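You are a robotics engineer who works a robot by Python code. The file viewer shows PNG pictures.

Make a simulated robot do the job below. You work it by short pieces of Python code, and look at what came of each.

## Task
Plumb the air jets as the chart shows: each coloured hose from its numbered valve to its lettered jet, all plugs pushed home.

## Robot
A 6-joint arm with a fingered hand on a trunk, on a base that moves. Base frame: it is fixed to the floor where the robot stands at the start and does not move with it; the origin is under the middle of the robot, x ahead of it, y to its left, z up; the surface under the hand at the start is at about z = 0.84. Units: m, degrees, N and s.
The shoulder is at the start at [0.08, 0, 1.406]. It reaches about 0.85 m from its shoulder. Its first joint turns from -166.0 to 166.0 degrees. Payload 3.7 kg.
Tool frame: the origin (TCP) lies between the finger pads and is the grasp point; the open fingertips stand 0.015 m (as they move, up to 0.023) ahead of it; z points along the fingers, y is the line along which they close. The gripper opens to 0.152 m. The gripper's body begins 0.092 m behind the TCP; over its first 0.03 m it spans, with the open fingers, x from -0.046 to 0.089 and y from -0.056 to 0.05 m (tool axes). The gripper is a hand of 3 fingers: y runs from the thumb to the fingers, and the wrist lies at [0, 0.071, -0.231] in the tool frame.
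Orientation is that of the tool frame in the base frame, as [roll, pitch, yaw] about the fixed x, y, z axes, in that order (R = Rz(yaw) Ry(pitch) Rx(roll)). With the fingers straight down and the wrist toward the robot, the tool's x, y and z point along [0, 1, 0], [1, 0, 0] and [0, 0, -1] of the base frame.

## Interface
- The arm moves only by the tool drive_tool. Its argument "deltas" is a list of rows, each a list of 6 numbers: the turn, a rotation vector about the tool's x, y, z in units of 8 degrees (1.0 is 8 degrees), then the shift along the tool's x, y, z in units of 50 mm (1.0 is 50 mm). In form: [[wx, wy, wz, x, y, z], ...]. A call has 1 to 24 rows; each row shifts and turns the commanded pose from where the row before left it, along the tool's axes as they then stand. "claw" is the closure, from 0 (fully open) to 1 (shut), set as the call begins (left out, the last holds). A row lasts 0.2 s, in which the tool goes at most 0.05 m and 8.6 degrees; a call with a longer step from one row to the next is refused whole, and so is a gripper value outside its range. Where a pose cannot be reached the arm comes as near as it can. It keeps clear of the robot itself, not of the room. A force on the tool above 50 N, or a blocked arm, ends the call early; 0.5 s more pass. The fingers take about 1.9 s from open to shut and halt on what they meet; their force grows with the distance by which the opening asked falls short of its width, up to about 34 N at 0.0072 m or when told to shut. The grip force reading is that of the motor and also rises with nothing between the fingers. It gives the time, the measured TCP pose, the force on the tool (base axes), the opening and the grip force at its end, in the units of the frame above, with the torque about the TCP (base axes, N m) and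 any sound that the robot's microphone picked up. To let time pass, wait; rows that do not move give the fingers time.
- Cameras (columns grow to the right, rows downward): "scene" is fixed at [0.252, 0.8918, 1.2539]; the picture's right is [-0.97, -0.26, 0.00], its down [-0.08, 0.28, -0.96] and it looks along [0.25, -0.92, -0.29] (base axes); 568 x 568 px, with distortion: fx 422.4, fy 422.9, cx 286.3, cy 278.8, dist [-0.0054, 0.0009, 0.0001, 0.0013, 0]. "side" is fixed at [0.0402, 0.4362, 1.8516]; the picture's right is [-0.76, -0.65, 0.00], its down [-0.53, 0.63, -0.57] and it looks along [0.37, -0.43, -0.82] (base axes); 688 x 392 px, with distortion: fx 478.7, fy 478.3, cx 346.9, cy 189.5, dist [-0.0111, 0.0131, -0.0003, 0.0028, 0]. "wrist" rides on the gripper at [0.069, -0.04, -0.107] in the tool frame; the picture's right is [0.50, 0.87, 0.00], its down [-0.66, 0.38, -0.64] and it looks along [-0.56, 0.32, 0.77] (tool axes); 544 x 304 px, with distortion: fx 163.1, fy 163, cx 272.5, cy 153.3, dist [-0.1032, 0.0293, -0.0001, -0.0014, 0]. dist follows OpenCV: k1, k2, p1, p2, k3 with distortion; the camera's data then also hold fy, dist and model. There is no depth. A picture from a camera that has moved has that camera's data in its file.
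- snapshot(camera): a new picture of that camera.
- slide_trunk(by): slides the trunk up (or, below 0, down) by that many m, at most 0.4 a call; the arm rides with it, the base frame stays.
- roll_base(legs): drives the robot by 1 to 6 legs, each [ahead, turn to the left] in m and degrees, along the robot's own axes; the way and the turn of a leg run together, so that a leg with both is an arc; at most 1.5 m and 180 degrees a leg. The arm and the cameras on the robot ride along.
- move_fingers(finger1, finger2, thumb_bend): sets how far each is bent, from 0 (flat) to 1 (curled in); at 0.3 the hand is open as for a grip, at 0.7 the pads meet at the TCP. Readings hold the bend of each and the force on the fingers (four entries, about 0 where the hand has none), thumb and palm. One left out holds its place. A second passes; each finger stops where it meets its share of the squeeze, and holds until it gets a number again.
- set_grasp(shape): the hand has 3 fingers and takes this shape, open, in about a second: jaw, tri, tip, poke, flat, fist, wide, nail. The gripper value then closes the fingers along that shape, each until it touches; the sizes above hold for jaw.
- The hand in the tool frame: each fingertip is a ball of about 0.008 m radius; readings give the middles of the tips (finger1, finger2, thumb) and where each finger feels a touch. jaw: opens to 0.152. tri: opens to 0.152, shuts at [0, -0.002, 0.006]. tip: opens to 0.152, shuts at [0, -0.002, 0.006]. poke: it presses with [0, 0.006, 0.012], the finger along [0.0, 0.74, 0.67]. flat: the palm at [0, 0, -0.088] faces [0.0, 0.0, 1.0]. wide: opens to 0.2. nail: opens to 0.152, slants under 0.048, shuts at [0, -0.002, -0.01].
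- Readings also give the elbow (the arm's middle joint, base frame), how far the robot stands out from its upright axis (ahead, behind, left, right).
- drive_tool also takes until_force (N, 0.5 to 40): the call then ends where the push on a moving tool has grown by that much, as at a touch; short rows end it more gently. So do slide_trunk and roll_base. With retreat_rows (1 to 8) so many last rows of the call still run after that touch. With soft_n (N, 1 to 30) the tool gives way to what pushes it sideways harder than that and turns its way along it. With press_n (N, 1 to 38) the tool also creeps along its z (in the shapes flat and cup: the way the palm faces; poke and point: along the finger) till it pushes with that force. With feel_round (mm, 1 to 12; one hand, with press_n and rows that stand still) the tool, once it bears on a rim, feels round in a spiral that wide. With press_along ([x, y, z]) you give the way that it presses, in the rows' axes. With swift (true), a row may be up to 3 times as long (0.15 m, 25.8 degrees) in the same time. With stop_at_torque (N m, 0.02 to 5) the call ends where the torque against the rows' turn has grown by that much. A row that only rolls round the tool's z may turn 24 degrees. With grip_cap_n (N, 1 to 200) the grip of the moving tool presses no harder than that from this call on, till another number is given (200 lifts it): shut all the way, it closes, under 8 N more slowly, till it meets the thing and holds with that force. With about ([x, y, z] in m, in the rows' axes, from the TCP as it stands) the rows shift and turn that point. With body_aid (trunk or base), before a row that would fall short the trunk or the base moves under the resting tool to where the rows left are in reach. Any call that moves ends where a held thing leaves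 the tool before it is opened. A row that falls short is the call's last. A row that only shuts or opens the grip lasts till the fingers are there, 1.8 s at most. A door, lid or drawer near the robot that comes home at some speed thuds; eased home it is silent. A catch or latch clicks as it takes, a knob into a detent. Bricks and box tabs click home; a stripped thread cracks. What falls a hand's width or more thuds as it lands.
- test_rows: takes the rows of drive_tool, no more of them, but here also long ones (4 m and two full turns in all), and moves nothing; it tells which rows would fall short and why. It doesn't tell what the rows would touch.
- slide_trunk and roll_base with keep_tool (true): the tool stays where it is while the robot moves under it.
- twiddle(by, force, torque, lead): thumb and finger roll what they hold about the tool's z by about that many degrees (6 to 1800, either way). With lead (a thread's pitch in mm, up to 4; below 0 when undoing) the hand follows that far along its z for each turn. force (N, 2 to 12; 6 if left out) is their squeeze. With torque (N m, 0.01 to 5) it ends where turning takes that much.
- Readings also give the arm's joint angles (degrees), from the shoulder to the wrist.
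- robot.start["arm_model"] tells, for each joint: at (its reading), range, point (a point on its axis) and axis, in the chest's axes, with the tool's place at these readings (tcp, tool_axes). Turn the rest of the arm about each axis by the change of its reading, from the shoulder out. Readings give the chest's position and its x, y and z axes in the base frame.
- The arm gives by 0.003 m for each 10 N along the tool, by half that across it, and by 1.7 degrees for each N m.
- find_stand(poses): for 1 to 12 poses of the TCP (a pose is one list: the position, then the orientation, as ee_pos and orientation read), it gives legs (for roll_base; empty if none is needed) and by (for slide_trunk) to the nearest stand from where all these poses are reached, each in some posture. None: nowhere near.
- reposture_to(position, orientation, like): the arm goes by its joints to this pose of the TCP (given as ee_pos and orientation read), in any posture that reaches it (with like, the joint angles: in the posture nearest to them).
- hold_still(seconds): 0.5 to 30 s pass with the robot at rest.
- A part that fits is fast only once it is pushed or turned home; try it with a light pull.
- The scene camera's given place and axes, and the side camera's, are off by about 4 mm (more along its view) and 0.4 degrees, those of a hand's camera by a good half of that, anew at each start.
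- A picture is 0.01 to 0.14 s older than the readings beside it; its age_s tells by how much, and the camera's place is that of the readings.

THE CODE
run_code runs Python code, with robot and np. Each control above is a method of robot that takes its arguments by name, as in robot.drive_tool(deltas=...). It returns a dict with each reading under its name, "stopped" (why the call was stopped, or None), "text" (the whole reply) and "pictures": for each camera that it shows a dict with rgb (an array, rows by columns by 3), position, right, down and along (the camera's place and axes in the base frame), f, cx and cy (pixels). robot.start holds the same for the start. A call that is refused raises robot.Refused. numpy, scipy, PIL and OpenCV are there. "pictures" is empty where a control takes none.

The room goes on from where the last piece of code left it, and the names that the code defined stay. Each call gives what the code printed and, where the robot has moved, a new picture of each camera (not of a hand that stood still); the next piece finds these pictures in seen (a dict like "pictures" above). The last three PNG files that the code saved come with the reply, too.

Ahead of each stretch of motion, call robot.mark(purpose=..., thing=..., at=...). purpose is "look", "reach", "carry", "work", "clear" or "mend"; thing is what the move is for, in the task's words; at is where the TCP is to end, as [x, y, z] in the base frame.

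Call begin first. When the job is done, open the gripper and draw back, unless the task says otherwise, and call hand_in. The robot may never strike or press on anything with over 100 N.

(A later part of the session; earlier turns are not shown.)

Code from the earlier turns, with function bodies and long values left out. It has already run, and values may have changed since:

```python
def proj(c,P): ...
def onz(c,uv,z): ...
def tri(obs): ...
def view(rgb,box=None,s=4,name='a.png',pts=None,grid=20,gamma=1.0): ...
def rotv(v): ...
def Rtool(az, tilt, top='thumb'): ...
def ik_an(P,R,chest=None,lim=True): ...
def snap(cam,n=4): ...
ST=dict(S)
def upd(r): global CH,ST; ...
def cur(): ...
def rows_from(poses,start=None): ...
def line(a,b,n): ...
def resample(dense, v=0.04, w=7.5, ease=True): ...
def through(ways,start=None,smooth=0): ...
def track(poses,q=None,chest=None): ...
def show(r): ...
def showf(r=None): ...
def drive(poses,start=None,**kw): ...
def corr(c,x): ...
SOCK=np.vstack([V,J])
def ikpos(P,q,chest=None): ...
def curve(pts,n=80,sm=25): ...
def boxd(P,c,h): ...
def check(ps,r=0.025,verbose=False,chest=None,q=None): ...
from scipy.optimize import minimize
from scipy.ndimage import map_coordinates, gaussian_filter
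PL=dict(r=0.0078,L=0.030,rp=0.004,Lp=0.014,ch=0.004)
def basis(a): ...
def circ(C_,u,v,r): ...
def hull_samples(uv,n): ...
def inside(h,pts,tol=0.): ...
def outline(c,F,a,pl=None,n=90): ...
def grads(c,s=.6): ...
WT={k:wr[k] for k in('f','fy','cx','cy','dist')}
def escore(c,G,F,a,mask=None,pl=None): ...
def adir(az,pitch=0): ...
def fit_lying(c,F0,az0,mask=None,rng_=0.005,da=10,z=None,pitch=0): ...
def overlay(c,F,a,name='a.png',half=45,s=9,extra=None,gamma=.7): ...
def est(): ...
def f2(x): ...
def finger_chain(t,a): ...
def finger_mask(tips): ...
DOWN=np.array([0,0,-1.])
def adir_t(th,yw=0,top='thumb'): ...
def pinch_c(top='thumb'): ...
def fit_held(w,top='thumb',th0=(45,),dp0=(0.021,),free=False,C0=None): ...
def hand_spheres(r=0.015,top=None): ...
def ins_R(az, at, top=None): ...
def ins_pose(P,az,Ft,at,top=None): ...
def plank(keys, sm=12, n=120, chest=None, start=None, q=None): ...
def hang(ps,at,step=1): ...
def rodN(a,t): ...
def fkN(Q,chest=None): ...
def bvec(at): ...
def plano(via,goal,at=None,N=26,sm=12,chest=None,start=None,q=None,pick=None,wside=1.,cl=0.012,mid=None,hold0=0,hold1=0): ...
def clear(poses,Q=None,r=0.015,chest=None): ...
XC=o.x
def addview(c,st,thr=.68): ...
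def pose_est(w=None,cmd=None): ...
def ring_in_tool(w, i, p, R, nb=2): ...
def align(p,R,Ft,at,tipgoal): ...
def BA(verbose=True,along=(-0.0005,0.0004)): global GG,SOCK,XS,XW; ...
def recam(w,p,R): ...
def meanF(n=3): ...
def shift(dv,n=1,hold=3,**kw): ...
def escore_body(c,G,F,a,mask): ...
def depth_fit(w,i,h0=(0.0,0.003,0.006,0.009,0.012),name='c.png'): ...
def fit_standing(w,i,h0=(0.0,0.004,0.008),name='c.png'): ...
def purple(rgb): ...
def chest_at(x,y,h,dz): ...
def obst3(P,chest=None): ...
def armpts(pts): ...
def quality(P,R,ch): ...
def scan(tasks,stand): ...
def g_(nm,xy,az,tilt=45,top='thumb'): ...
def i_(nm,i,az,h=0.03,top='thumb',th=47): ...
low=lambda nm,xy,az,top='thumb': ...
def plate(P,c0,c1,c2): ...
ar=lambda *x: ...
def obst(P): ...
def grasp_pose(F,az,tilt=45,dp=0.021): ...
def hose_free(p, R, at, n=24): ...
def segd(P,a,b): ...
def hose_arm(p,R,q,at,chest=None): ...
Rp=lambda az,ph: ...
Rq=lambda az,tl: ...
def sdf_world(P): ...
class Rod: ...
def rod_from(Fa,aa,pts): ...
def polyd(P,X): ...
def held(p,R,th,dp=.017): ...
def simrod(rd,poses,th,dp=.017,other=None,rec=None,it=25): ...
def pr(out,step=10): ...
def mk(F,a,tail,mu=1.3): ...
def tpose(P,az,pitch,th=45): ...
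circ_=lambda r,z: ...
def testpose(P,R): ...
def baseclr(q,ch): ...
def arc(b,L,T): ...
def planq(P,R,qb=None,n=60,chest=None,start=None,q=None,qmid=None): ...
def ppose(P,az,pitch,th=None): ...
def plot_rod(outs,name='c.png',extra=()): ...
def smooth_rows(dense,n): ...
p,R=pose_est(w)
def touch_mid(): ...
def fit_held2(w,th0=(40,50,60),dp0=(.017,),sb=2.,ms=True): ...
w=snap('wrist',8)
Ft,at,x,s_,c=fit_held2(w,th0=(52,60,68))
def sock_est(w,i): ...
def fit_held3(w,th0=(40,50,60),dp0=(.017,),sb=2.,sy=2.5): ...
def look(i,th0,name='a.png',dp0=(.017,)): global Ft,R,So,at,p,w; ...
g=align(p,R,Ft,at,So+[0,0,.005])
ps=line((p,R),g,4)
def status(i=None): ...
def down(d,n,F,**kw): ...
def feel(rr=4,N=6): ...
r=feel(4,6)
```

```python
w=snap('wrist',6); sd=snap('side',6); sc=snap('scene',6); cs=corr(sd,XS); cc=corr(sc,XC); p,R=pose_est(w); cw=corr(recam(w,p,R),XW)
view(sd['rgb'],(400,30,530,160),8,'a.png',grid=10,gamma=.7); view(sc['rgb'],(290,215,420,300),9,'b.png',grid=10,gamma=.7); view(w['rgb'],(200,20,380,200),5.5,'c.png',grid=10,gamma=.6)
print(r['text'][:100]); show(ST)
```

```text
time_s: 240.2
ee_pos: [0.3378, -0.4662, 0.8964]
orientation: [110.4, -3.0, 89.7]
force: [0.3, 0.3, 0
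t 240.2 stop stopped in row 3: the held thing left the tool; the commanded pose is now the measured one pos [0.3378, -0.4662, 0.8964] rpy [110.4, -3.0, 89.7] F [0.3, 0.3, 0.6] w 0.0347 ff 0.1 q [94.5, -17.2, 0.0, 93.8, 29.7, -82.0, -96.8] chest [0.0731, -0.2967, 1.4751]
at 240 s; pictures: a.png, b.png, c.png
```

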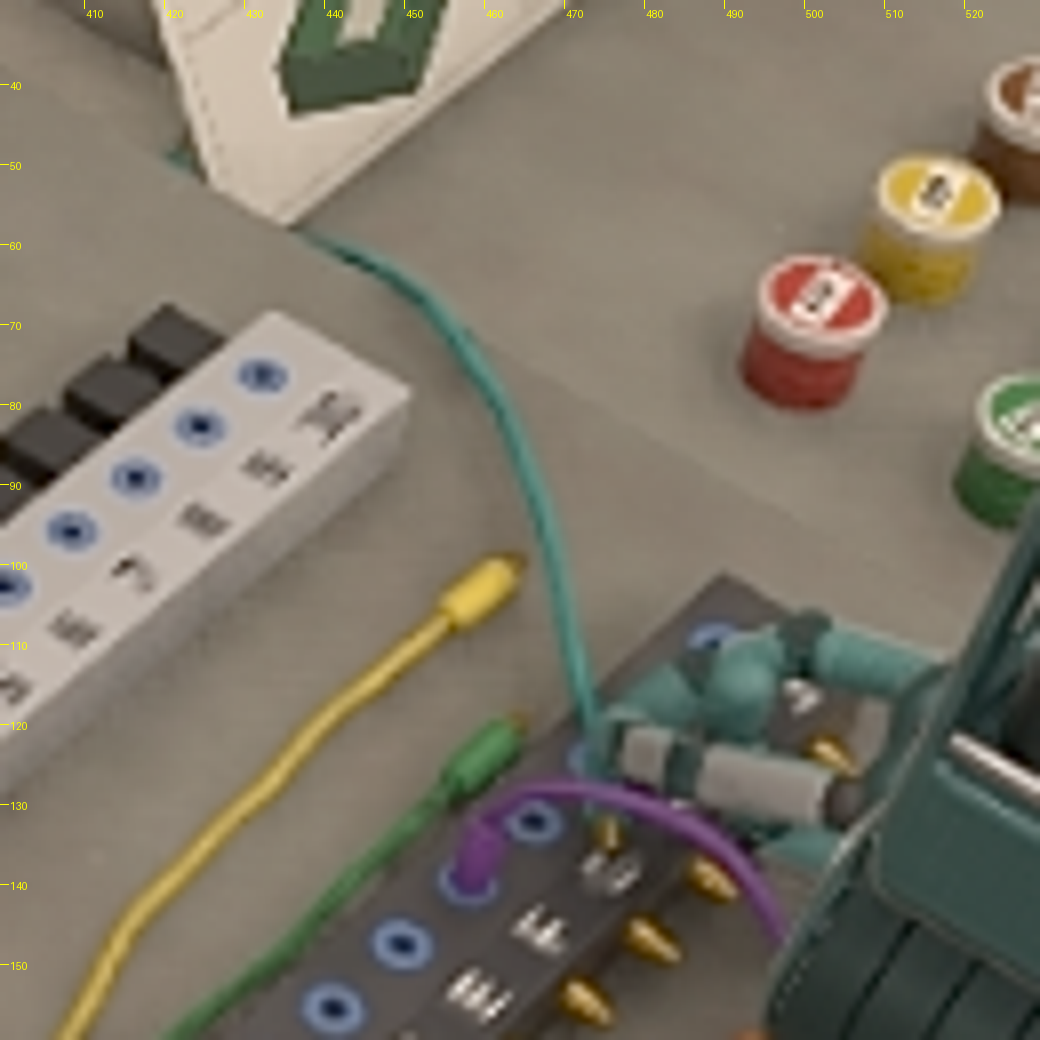

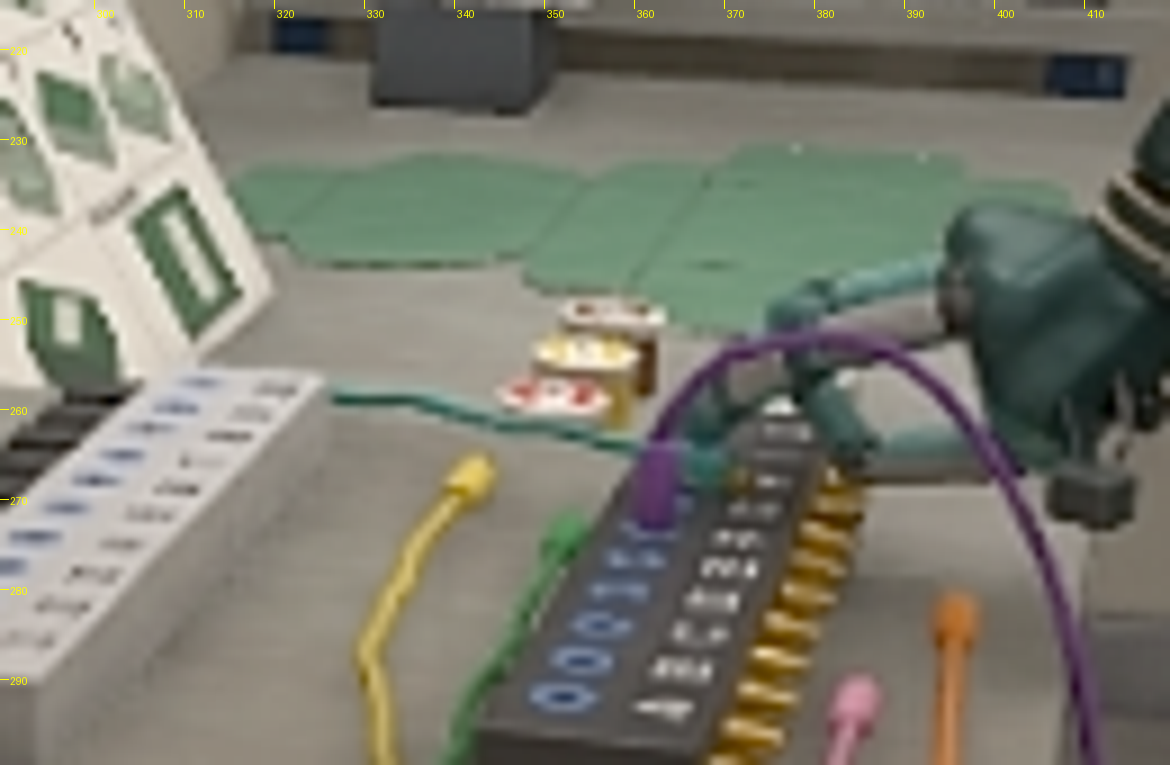

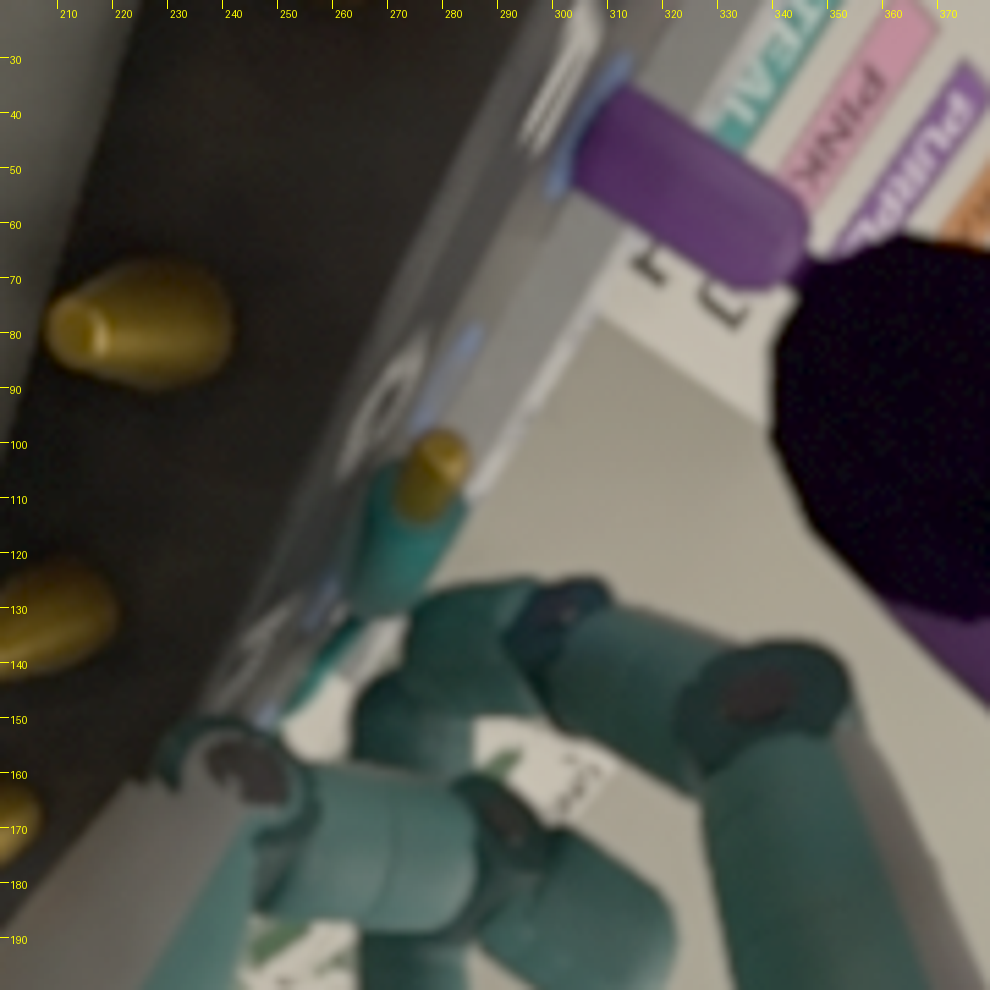

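```python
tipP,e=tri([(cw,(278,101.5)),(cs,(475.8,135)),(cc,(372.5,267.5))]); rearP,e2=tri([(cw,(268,129)),(cs,(474.3,122.5))]); print(tipP,e,rearP,e2)
a=tipP-rearP; az=np.degrees(np.arctan2(a[1],a[0])); print(az)
F,az,s_=fit_lying(cw,tipP-adir(az)*.013,az,None,.004,10,z=.8823); print(F,az,s_); overlay(cw,F,adir(az),'a.png',half=30,s=12); overlay(cs,F,adir(az),'b.png',half=20,s=18)
print('tail',onz(cs,(421.5,48.5),.797),onz(cs,(421.5,48.5),.82),[np.round(onz(cs,u,.845),3) for u in ((437,59),(452,66),(462,82))])
T1,t1az=F,az
st=tuple(ST['robot x, y, heading'])
scan([('nail',ar(*(F-adir(az)*.0145)[:2],.89),Rtool(az-90,0))]+[g_('mouth %d'%a,(.43,-.59),a,50) for a in (-70,-85,-100)]+[i_('H %d'%a,17,a,th=40) for a in (200,220,240)]+[g_('tailL %d'%a,(.48,-.11),a,45) for a in (60,75,90,105)]+[i_('V10 %d'%a,9,a,th=42) for a in (45,60,75)],st)
```

```text
[ 0.3245 -0.4303  0.884 ] [array([1.2, 1.1]), array([0.3, 0.3]), array([-0.4,  0.2])] [ 0.3526 -0.4661  0.8833] [array([0. , 0.6]), array([-0.2,  0.2])]
128.14943986991398
[ 0.3437 -0.4437  0.8823] 127.00087653075241 0.5954268190974527
tail [ 0.6905 -0.7187  0.797 ] [ 0.6762 -0.6934  0.82  ] [array([ 0.595, -0.656,  0.845]), array([ 0.542, -0.659,  0.845]), array([ 0.48 , -0.619,  0.845])]
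  nail                   dz -0.01..+0.07 best 19 at +0.07 [ 57.  -8. 103.  40. -95.  92.]
  mouth -70              -- -6 [ 26. -13. 113.  99.  47.  77.]
  mouth -85              dz -0.12..+0.07 best 7 at -0.05 [ 18.  -4.  89. -92. -69. -84.]
  mouth -100             dz -0.08..+0.02 best 19 at +0.02 [ 16.  12.  52. -92. -86. -64.]
  H 200                  dz +0.02..+0.07 best 14 at +0.07 [  64.  -11.  112.    0. -101.  -82.]
  H 220                  dz +0.02..+0.07 best 13 at +0.07 [  64.   -5.  107.    0. -101. -102.]
  H 240                  dz +0.02..+0.07 best 14 at +0.07 [  61.   -0.  101.    0. -101. -119.]
  tailL 60               dz -0.15..+0.07 best 24 at -0.01 [  2. -11.  92.  89. -60.  82.]
  tailL 75               dz -0.12..+0.07 best 30 at +0.07 [  7.   5.  54.  91. -79.  60.]
  tailL 90               dz -0.12..+0.07 best 21 at +0.02 [  7.  10.  60.  83. -93.  69.]
  tailL 105              dz -0.12..+0.02 best 11 at +0.02 [   5.   24.   38.   77. -104.   59.]
  V10 45                 dz -0.05..+0.07 best 24 at +0.02 [ 24.  38.  52.  -2. -91. 113.]
  V10 60                 dz -0.05..+0.07 best 29 at +0.07 [ 23.  34.  49.  -2. -84.  99.]
  V10 75                 dz -0.01..+0.07 best 26 at +0.07 [ 23.  27.  61.  -2. -88.  84.]
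at 240 s; pictures: a.png, b.png
```

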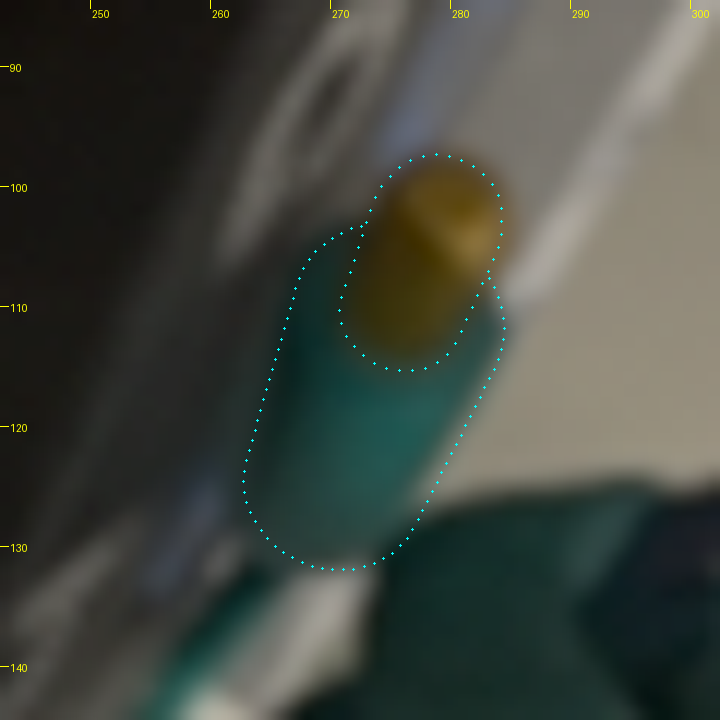

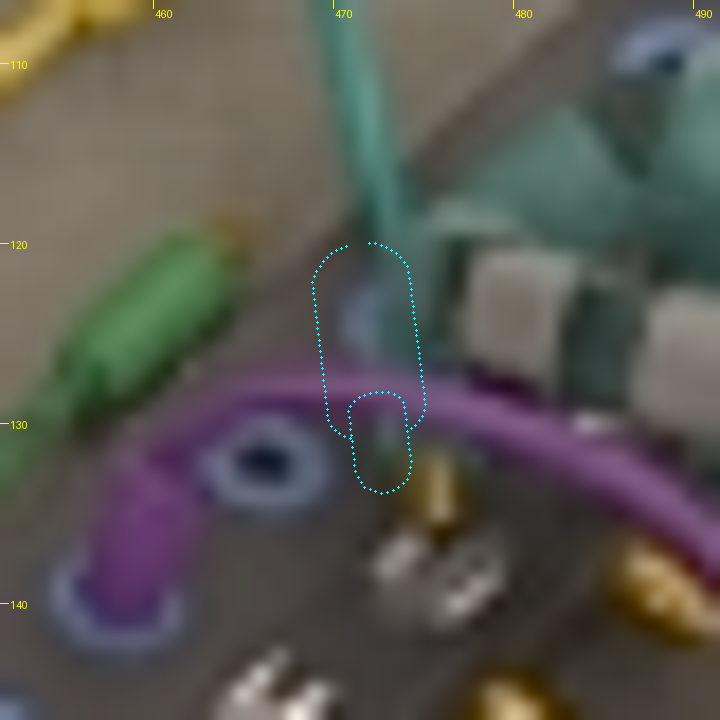

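```python
Gw=grads(cw,.6); Gs=grads(cs,.6)
def sc_body(c,G,F,a,pl,which=None):
    p_,n,k=outline(c,F,a,pl,n=160); co=[p_[:,1],p_[:,0]]
    e=np.sqrt(sum((map_coordinates(G[0][j],co,order=1)*n[:,0]+map_coordinates(G[1][j],co,order=1)*n[:,1])**2 for j in range(3)))
    return np.tanh(e/.15)[k==which].mean() if which is not None else np.tanh(e/.15).mean()
def f(x):
    pl=dict(PL,r=x[0]/1000,L=x[1]/1000,ch=x[2]/1000); return -sc_body(cw,Gw,SOCK[15]+ar(x[3]*.3,x[3],x[4])/1000,DOWN,pl,0)+.003*((x[3]/1.5)**2+(x[4]/.7)**2)
o=minimize(f,[6.7,29,3,0,0],method='Nelder-Mead',options=dict(xatol=.01,fatol=1e-6,initial_simplex=np.array([6.7,29,3,0,0])+np.vstack([np.zeros(5),np.diag([.4,1,1,1,.5])]))); print('purple',o.x,o.fun)
PL0=dict(PL); x=o.x; PL.update(r=x[0]/1000,L=x[1]/1000,ch=x[2]/1000); overlay(cw,SOCK[15]+ar(x[3]*.3,x[3],x[4])/1000,DOWN,'a.png',half=45,s=10,gamma=.6); PL.update(PL0)
def g(x):
    pl=dict(PL,r=x[3]/1000,rp=x[4]/1000,Lp=x[5]/1000); F=ar(x[0]/1000,x[1]/1000,.8753+x[3]/1000+x[6]/1000); a=adir(x[2])
    return -sc_body(cw,Gw,F,a,pl)+.02*np.sum((proj(cs,F+a*.008)[0]-[475.8,133.5])**2)/.4**2*.2+.003*(x[6]/.7)**2+.003*((x[5]-14.5)/1)**2
x0=np.array([333.5,-440.5,128,6.7,3.7,14.5,0]); o=minimize(g,x0,method='Nelder-Mead',options=dict(xatol=.01,fatol=1e-6,maxiter=3000,initial_simplex=x0+np.vstack([np.zeros(7),np.diag([1,1,3,.3,.3,1,.5])]))); print('teal',o.x,o.fun)
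x=o.x; PL.update(r=x[3]/1000,rp=x[4]/1000,Lp=x[5]/1000); T1=ar(x[0]/1000,x[1]/1000,.8753+x[3]/1000+x[6]/1000); t1az=x[2]
overlay(cw,T1,adir(t1az),'b.png',half=30,s=12); overlay(cs,T1,adir(t1az),'c.png',half=20,s=18); PL.update(PL0)
```

```text
purple [ 6.4262 31.7654  4.6127  0.0168 -0.4575] -0.3892782535357443
teal [ 334.3772 -440.2949  129.8889    6.4855    3.36     14.4318    1.4723] -0.3039870044914958
at 240 s; pictures: a.png, b.png, c.png
```

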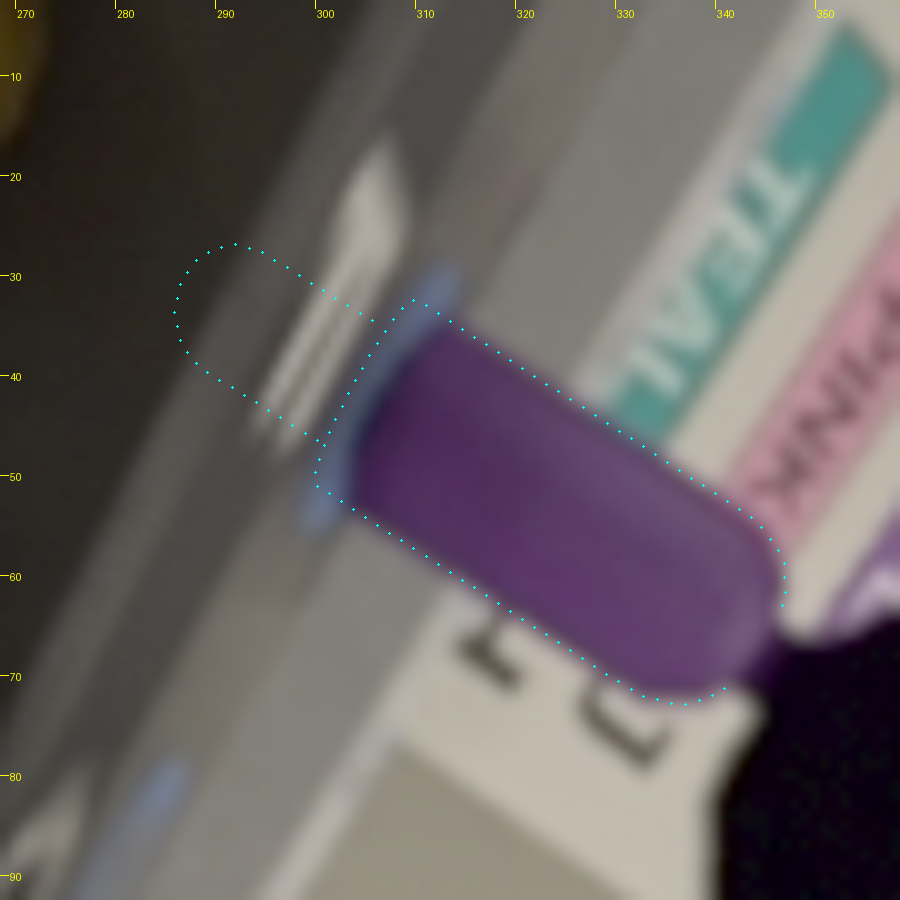

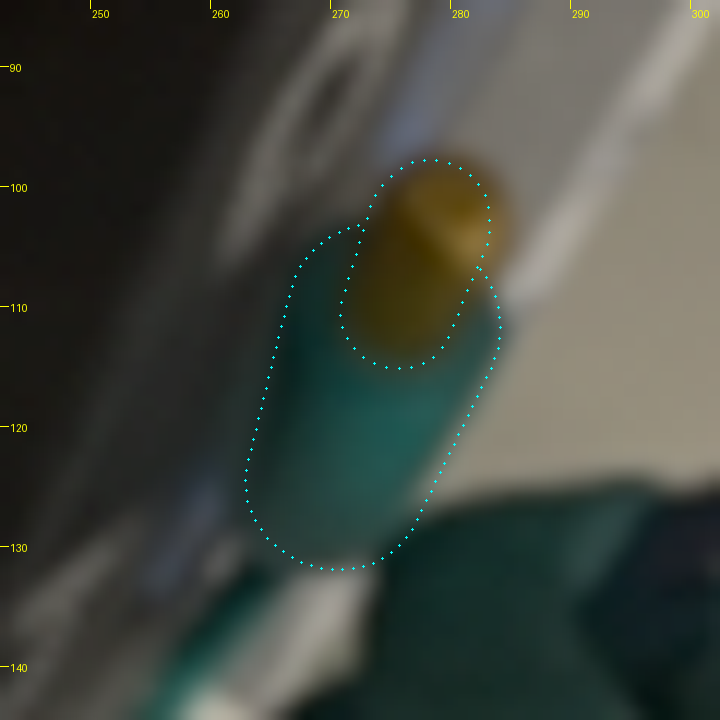

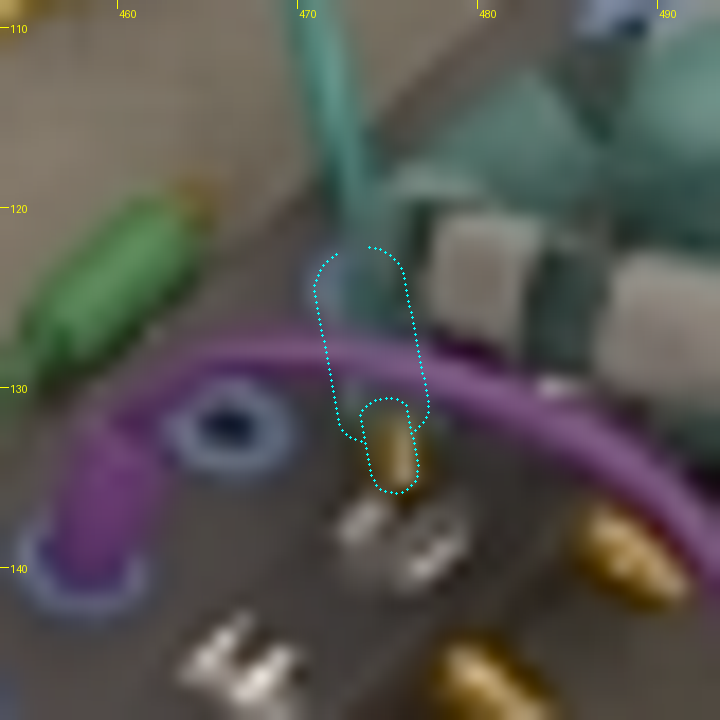

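```python
PL.update(r=.0065,rp=.0035,L=.030,ch=.0045,Lp=.0145)
T1=ar(.3342,-.4403,.882); t1az=129.; Cn=T1-adir(t1az)*.015
Rn=Rtool(t1az+90,0); print(Rn[:,0],adir(t1az))
robot.mark(purpose='mend',thing='teal plug lying on the jet block',at=[float(Cn[0]),float(Cn[1]),.885])
p,R=cur(); top=(ar(Cn[0]+.0,Cn[1]-.004,.965),Rtool(t1az+90,-12))
ps=resample(through([(p+[-.004,-.003,.03],R),top],smooth=6),.025,7); check(ps,.008,True)
```

```text
[-0.6293  0.7771  0.    ] [-0.6293  0.7771  0.    ]
[[   0.3363   -0.4673    0.9078   95.      -18.       96.       30.      -84.      -96.    ]
 [   0.3344   -0.4686    0.9263   94.      -18.      102.       28.      -88.      -94.    ]
 [   0.335    -0.4676    0.931    89.      -18.      107.       23.      -90.      -91.    ]
 [   0.3359   -0.4664    0.9346   84.      -18.      111.       18.      -92.      -89.    ]
 [   0.3368   -0.4652    0.9382   79.      -17.      114.       12.      -94.      -87.    ]
 [   0.3377   -0.4639    0.9418   73.      -16.      117.        7.      -97.      -85.    ]
 [   0.3386   -0.4627    0.9453   67.      -15.      119.        1.     -100.      -84.    ]
 [   0.3395   -0.4615    0.9489   62.      -14.      120.       -4.     -103.      -83.    ]
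 [   0.3405   -0.4602    0.9525   56.      -12.      121.      -10.     -107.      -83.    ]
 [   0.3414   -0.459     0.9561   50.      -10.      121.      -16.     -110.      -84.    ]
 [   0.3423   -0.4578    0.9596   45.       -9.      121.      -22.     -114.      -85.    ]
 [   0.3432   -0.4566    0.9632   40.       -7.      120.      -28.     -117.      -87.    ]
 [   0.3436   -0.456     0.965    38.       -6.      119.      -31.     -118.      -88.    ]]
rows 13 joint margin -2.9 max step 5.9 q3min 96.0 {'table': (0.0456, 0, 11), 'jet': (0.0138, 0, 10), 'plugs': (0.0405, 0, 1)}
at 240 s; pictures: none, as the robot has not moved
```

```python
for u in (t1az+90,t1az-90):
  for z in (.885,.92,.96):
    for dz in (.07,0,-.06):
        s=[q for q in ik_an(ar(Cn[0],Cn[1],z),Rtool(u,0),chest_at(*st,dz),lim=False) if q[4]<0]; print(u,z,dz,np.round(s[0]) if s else None,end=' | ')
    print()
```

```text
219.0 0.885 0.07 [  27.   -5.   98.  -38. -109.  -72.] | 219.0 0.885 0 [  27.   -4.  113.  -42. -121.  -83.] | 219.0 0.885 -0.06 [  27.   -1.  123.  -49. -130.  -95.] | 
219.0 0.92 0.07 [  27.   -5.  106.  -40. -115.  -77.] | 219.0 0.92 0 [  27.   -2.  119.  -46. -127.  -89.] | 219.0 0.92 -0.06 [  27.    3.  128.  -55. -135. -104.] | 
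219.0 0.96 0.07 [  27.   -4.  114.  -43. -122.  -84.] | 219.0 0.96 0 [  27.    1.  125.  -52. -133.  -98.] | 219.0 0.96 -0.06 [  27.    7.  133.  -65. -140. -116.] | 
39.0 0.885 0.07 [ 58.  -9. 103.  40. -96.  88.] | 39.0 0.885 0 [  58.   -8.  117.   42. -108.   99.] | 39.0 0.885 -0.06 [  58.   -5.  128.   46. -118.  109.] | 
39.0 0.92 0.07 [  58.   -9.  110.   41. -102.   93.] | 39.0 0.92 0 [  58.   -6.  124.   44. -114.  104.] | 39.0 0.92 -0.06 [  58.   -2.  133.   50. -123.  116.] | 
39.0 0.96 0.07 [  58.   -8.  118.   43. -109.   99.] | 39.0 0.96 0 [  58.   -3.  130.   48. -120.  112.] | 39.0 0.96 -0.06 [  58.    3.  138.   56. -130.  127.] |
at 240 s; pictures: none, as the robot has not moved
```

```python
def lean(R,az,deg): return rotv(np.cross(DOWN,adir(az))*np.radians(deg))@R
top=(ar(.345,-.50,.965),lean(Rn,-5,22))
ps=resample(through([(p+[-.004,-.006,.03],R),top],smooth=6),.025,7.5); check(ps,.008)
drive(ps)
r=upd(robot.set_grasp(shape='nail')); showf()
p,R=cur(); mid=(ar(Cn[0]+.002,Cn[1]-.006,.925),lean(Rn,-5,9))
ps=[(p,R)]*4+resample(through([mid]),.015,3); check(ps,.02)
drive(ps,claw=.83); showf(); print(ST['grip_width'])
```

```text
rows 11 joint margin 15.6 max step 6.9 q3min 96.0 {'table': (0.0458, 0, 11), 'jet': (0.0141, 0, 10), 'plugs': (0.0416, 0, 1)}
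t 242.9 stop None pos [0.3453, -0.5017, 0.9652] rpy [163.8, 15.1, 126.9] F [-0.1, 0.1, 0.6] w 0.0357 ff 0.2 q [46.6, -11.8, 0.0, 123.7, -26.2, -99.6, -85.5] chest [0.0733, -0.2966, 1.4751]
bend [0.32, 0.31, 0.32] forces [0.1, 0.0, 0.0, 0.0, 0.1, 0.1] tips [[0.0703, 0.04, 0.0081], [-0.0708, 0.0411, 0.0081], [0.0004, -0.0755, 0.0089]] {}
rows 10 joint margin 6.4 max step 3.3 q3min 113.0 {'jet': (0.033, 9, 0), 'plugs': (0.0174, 9, 1)}
t 248.5 stop None pos [0.3461, -0.4565, 0.9254] rpy [173.8, 6.3, 128.6] F [-0.2, -0.9, -0.9] w 0.0252 ff 0.1 q [30.6, -9.6, 0.0, 113.4, -35.4, -109.0, -75.6] chest [0.0733, -0.2967, 1.4751]
bend [0.7, 0.7, 0.55] forces [0.0, 0.1, 0.0, 0.1, 0.0, 0.0] tips [[0.0174, 0.0099, -0.0101], [-0.0182, 0.0101, -0.0088], [0.0003, -0.0213, -0.0095]] {}
0.0252
at 248 s; pictures: scene, wrist, side
```

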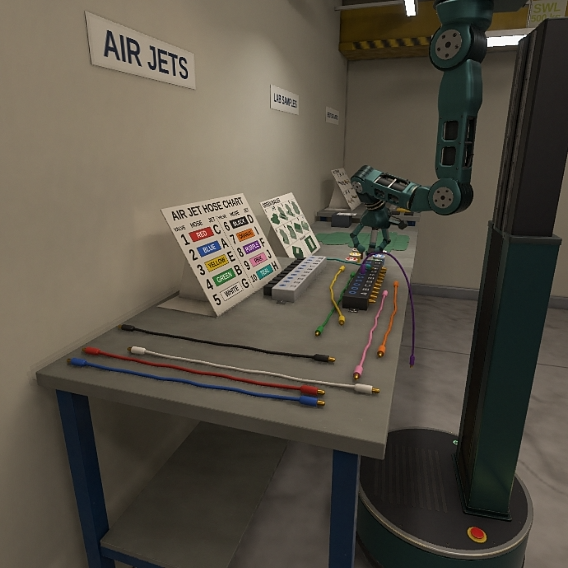

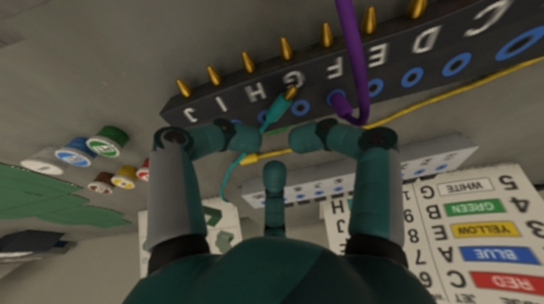

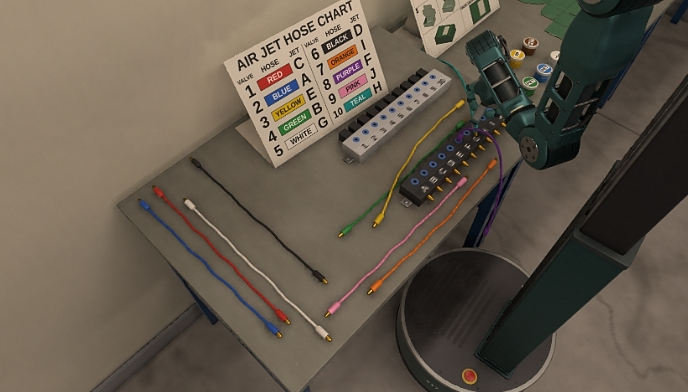

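```python
w=snap('wrist',6); p,R=pose_est(w); cw=corr(recam(w,p,R),XW)
F,az,s_=fit_lying(cw,T1,t1az,None,.004,10,z=.8822); print(F,az,s_); overlay(cw,F,adir(az),'a.png',half=36,s=11)
T1,t1az=F,az; Cn=T1-adir(t1az)*.0135; Rn=Rtool(t1az+90,0); Pn=Cn-Rn@ar(0,-.005,0); Pn[2]=.8753+.004
ps=resample(through([(Pn+[0,0,.015],lean(Rn,-5,2)),(Pn,Rn)],start=(p,R),smooth=4),.008,3); print(np.round(track(ps)[-1]),len(ps))
print(robot.test_rows(deltas=rows_from(ps,(p,R)))['text'])
```

```text
[ 0.3325 -0.4402  0.8822] 124.57823338837777 0.7274831315122843
[  27.   -4.   97.  -36. -111.  -67.] 7
every row is in reach
fingertips at the last pose, as now bent (base frame): [[0.342, -0.427, 0.888], [0.362, -0.457, 0.888], [0.327, -0.46, 0.888]]
at 248 s; pictures: scene, wrist, side, a.png
```

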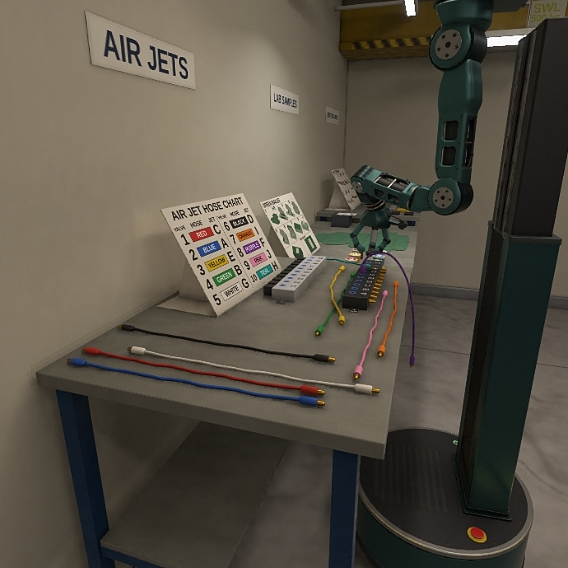

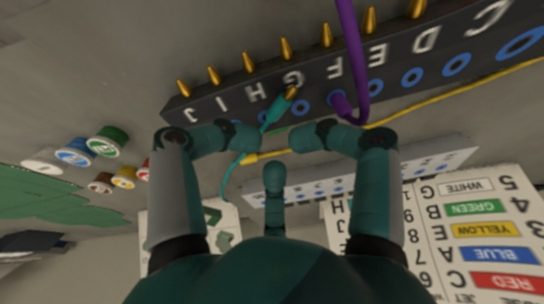

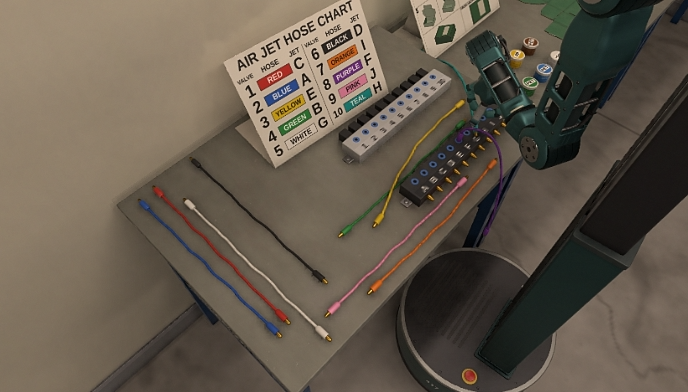

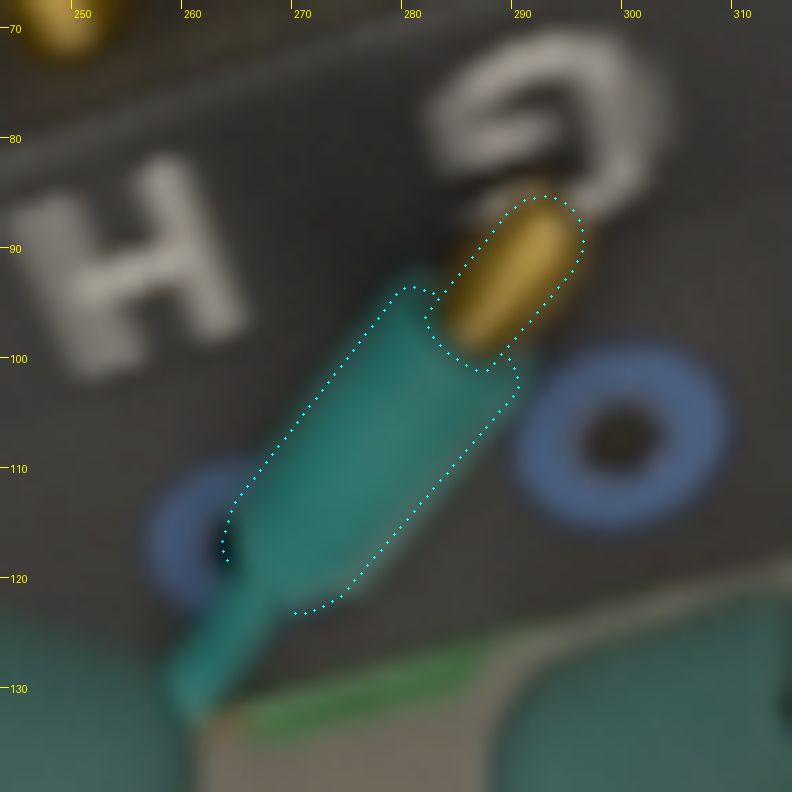

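```python
drive(ps,start=(p,R),claw=.78,until_force=3); showf()
r=upd(robot.drive_tool(deltas=[[0]*6]*3,press_n=3)); show(r); showf()
if ST['ee_pos'][2]<.880:
    r=upd(robot.drive_tool(deltas=[[0]*6]*8,claw=1.0,grip_cap_n=12,press_n=3)); show(r); showf()
w=snap('wrist',4); view(w['rgb'],(220,70,340,190),7,'a.png',gamma=.6)
```

```text
t 251.0 stop stopped in row 7: the force on the tool changed by as much as was asked; the commanded pose now lies on the row's line, as far along as the tool got pos [0.3435, -0.4484, 0.8864] rpy [179.2, 0.0, 124.6] F [-0.6, -1.5, 1.7] w 0.0335 ff 0.0 q [27.2, -4.5, 0.0, 99.0, -36.2, -112.2, -68.5] chest [0.0733, -0.2969, 1.4751]
bend [0.67, 0.67, 0.53] forces [0.0, 0.0, 0.1, 0.0, 0.0, 0.0] tips [[0.0217, 0.0114, -0.0096], [-0.022, 0.0124, -0.0093], [-0.0003, -0.0251, -0.01]] {}
t 252.2 stop None pos [0.3439, -0.4482, 0.886] rpy [179.1, 0.0, 124.6] F [0.4, -1.6, 1.3] w 0.0337 ff 0.1 q [27.1, -4.4, 0.0, 98.9, -36.1, -112.2, -68.4] chest [0.0731, -0.2972, 1.4751]
bend [0.67, 0.67, 0.53] forces [0.2, 0.0, 0.1, 0.1, 0.0, 0.0] tips [[0.0217, 0.0119, -0.0097], [-0.022, 0.0124, -0.0093], [-0.0003, -0.0251, -0.01]] {}
at 252 s; pictures: scene, wrist, side, a.png
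```

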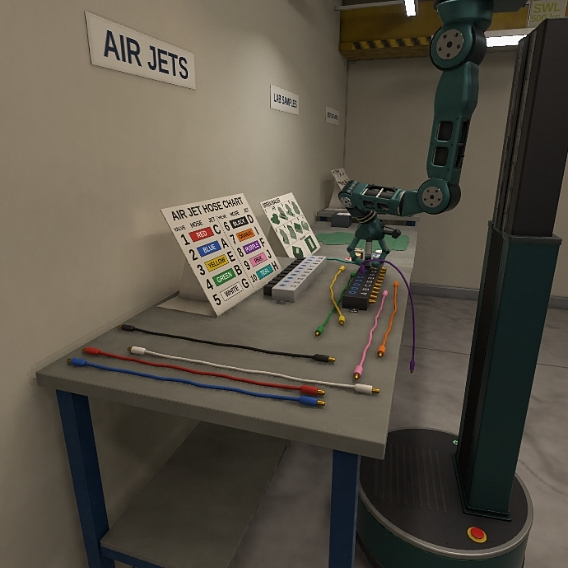

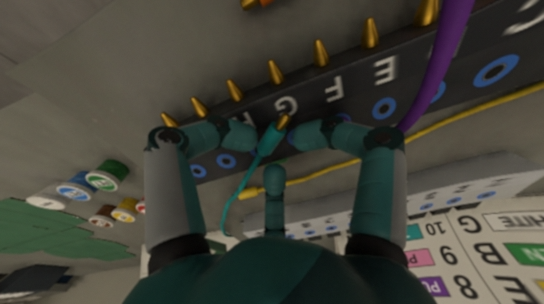

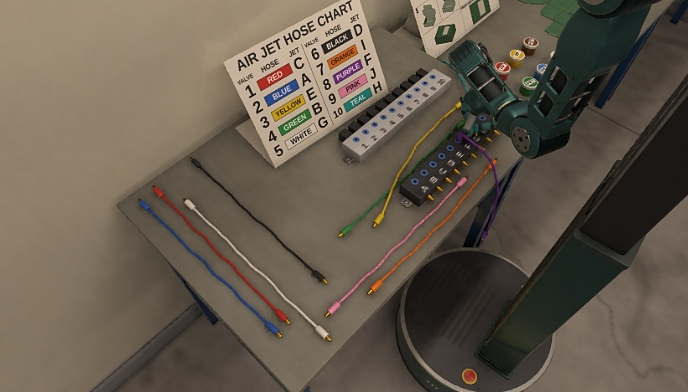

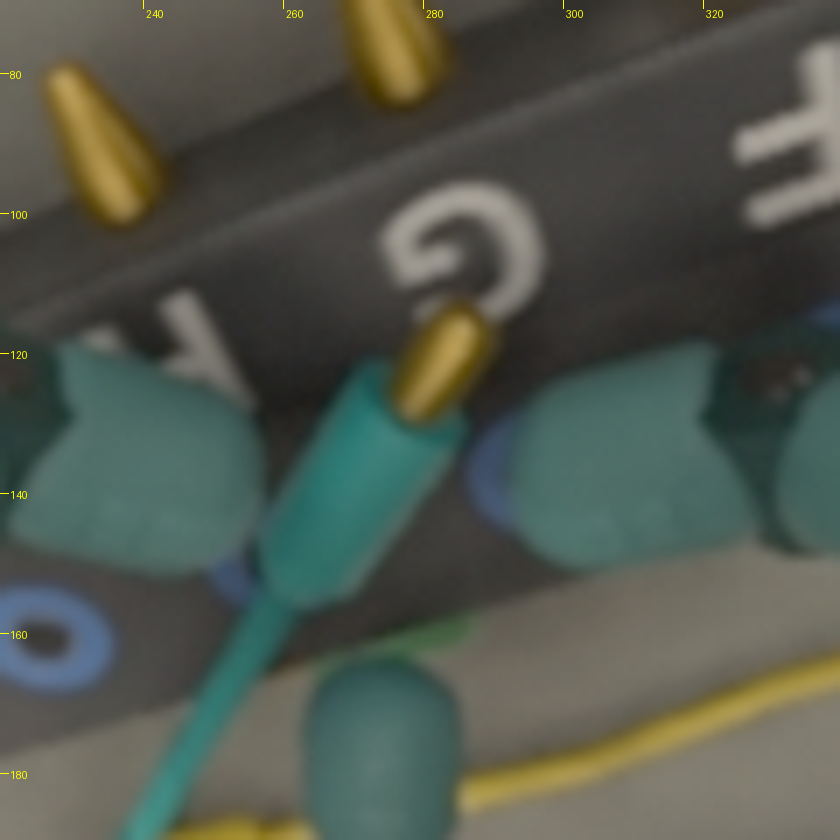

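```python
p,R=pose_est(w); Rn=Rtool(t1az+100,0); Pn=Cn-Rn@ar(0,-.005,0); Pn[2]=.8753+.001
ps=line((p,R),(Pn,Rn),4); print(np.round(track(ps)[-1]))
drive(ps,start=(p,R),until_force=5); showf()
w=snap('wrist',4); view(w['rgb'],(220,70,340,190),7,'a.png',gamma=.6)
```

```text
[  25.   -6.   98.  -38. -106.  -74.]
t 253.5 stop None pos [0.345, -0.4478, 0.8746] rpy [-179.4, -0.2, 134.5] F [-0.1, -0.6, 1.0] w 0.0348 ff 0.0 q [25.1, -5.6, 0.0, 97.7, -38.6, -106.1, -73.9] chest [0.0733, -0.2968, 1.4751]
bend [0.66, 0.67, 0.53] forces [0.0, 0.0, 0.0, 0.0, 0.1, 0.0] tips [[0.0218, 0.0137, -0.0094], [-0.022, 0.0124, -0.0093], [-0.0003, -0.0251, -0.01]] {}
at 254 s; pictures: scene, wrist, side, a.png
```

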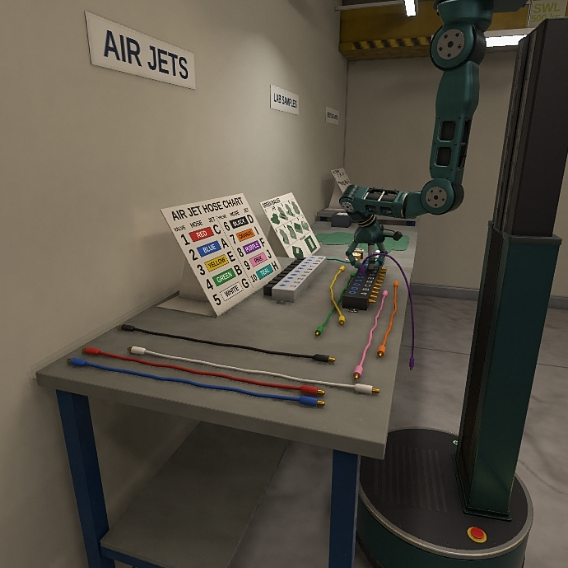

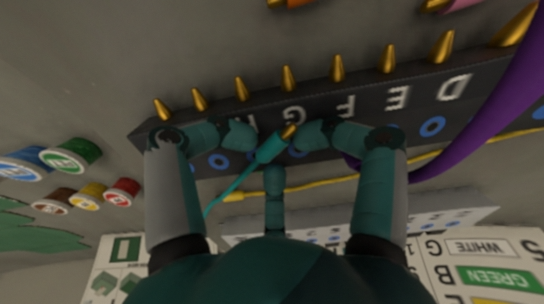

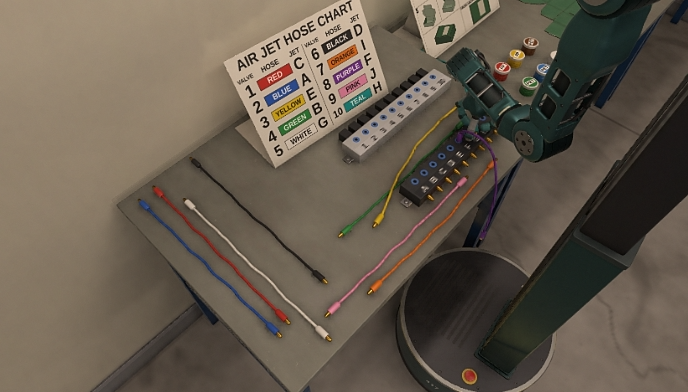

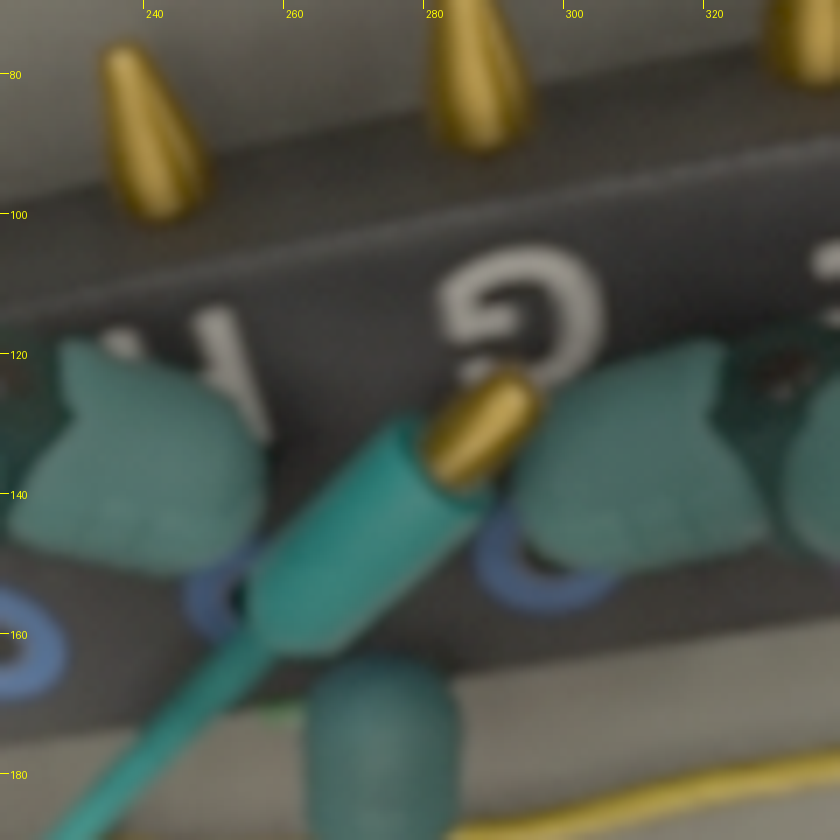

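```python
r=upd(robot.drive_tool(deltas=[[0]*6]*3,press_n=4)); show(r); showf()
r=upd(robot.drive_tool(deltas=[[0]*6]*8,claw=1.0,grip_cap_n=10,press_n=4)); show(r); showf()
w=snap('wrist',4); view(w['rgb'],(220,70,340,190),7,'a.png',gamma=.6)
```

```text
t 255.6 stop None pos [0.3446, -0.4481, 0.8723] rpy [-179.5, 0.0, 134.7] F [-0.3, 0.2, 6.3] w 0.0341 ff 0.1 q [25.1, -5.8, 0.0, 97.4, -38.6, -105.4, -73.7] chest [0.0735, -0.296, 1.474]
bend [0.67, 0.67, 0.53] forces [3.4, 1.9, 0.0, 0.0, 0.9, 0.0] tips [[0.0223, 0.0114, -0.0101], [-0.0225, 0.0117, -0.0098], [-0.0003, -0.0251, -0.01]] {'touch': [[0.0208, 0.0131, -0.0022], [-0.0207, 0.0133, -0.0027], [0.0, -0.0252, -0.0021]]}
t 257.4 stop None pos [0.3443, -0.4483, 0.8729] rpy [-179.4, 0.0, 134.7] F [-0.5, -0.2, 2.8] w 0.0181 ff 10.5 q [24.9, -5.8, 0.0, 97.2, -38.7, -105.4, -73.4] chest [0.0739, -0.2965, 1.4739]
bend [0.72, 0.74, 0.56] forces [7.8, 4.8, 0.1, 0.0, 13.1, 0.1] tips [[0.0124, 0.0078, -0.0119], [-0.0095, 0.0066, -0.0132], [-0.0004, -0.0175, -0.0105]] {'touch': [[0.0116, 0.0028, -0.0112], [-0.0086, -0.0002, -0.0111], [0.0003, -0.0137, -0.0094]]}
at 257 s; pictures: scene, wrist, side, a.png
```

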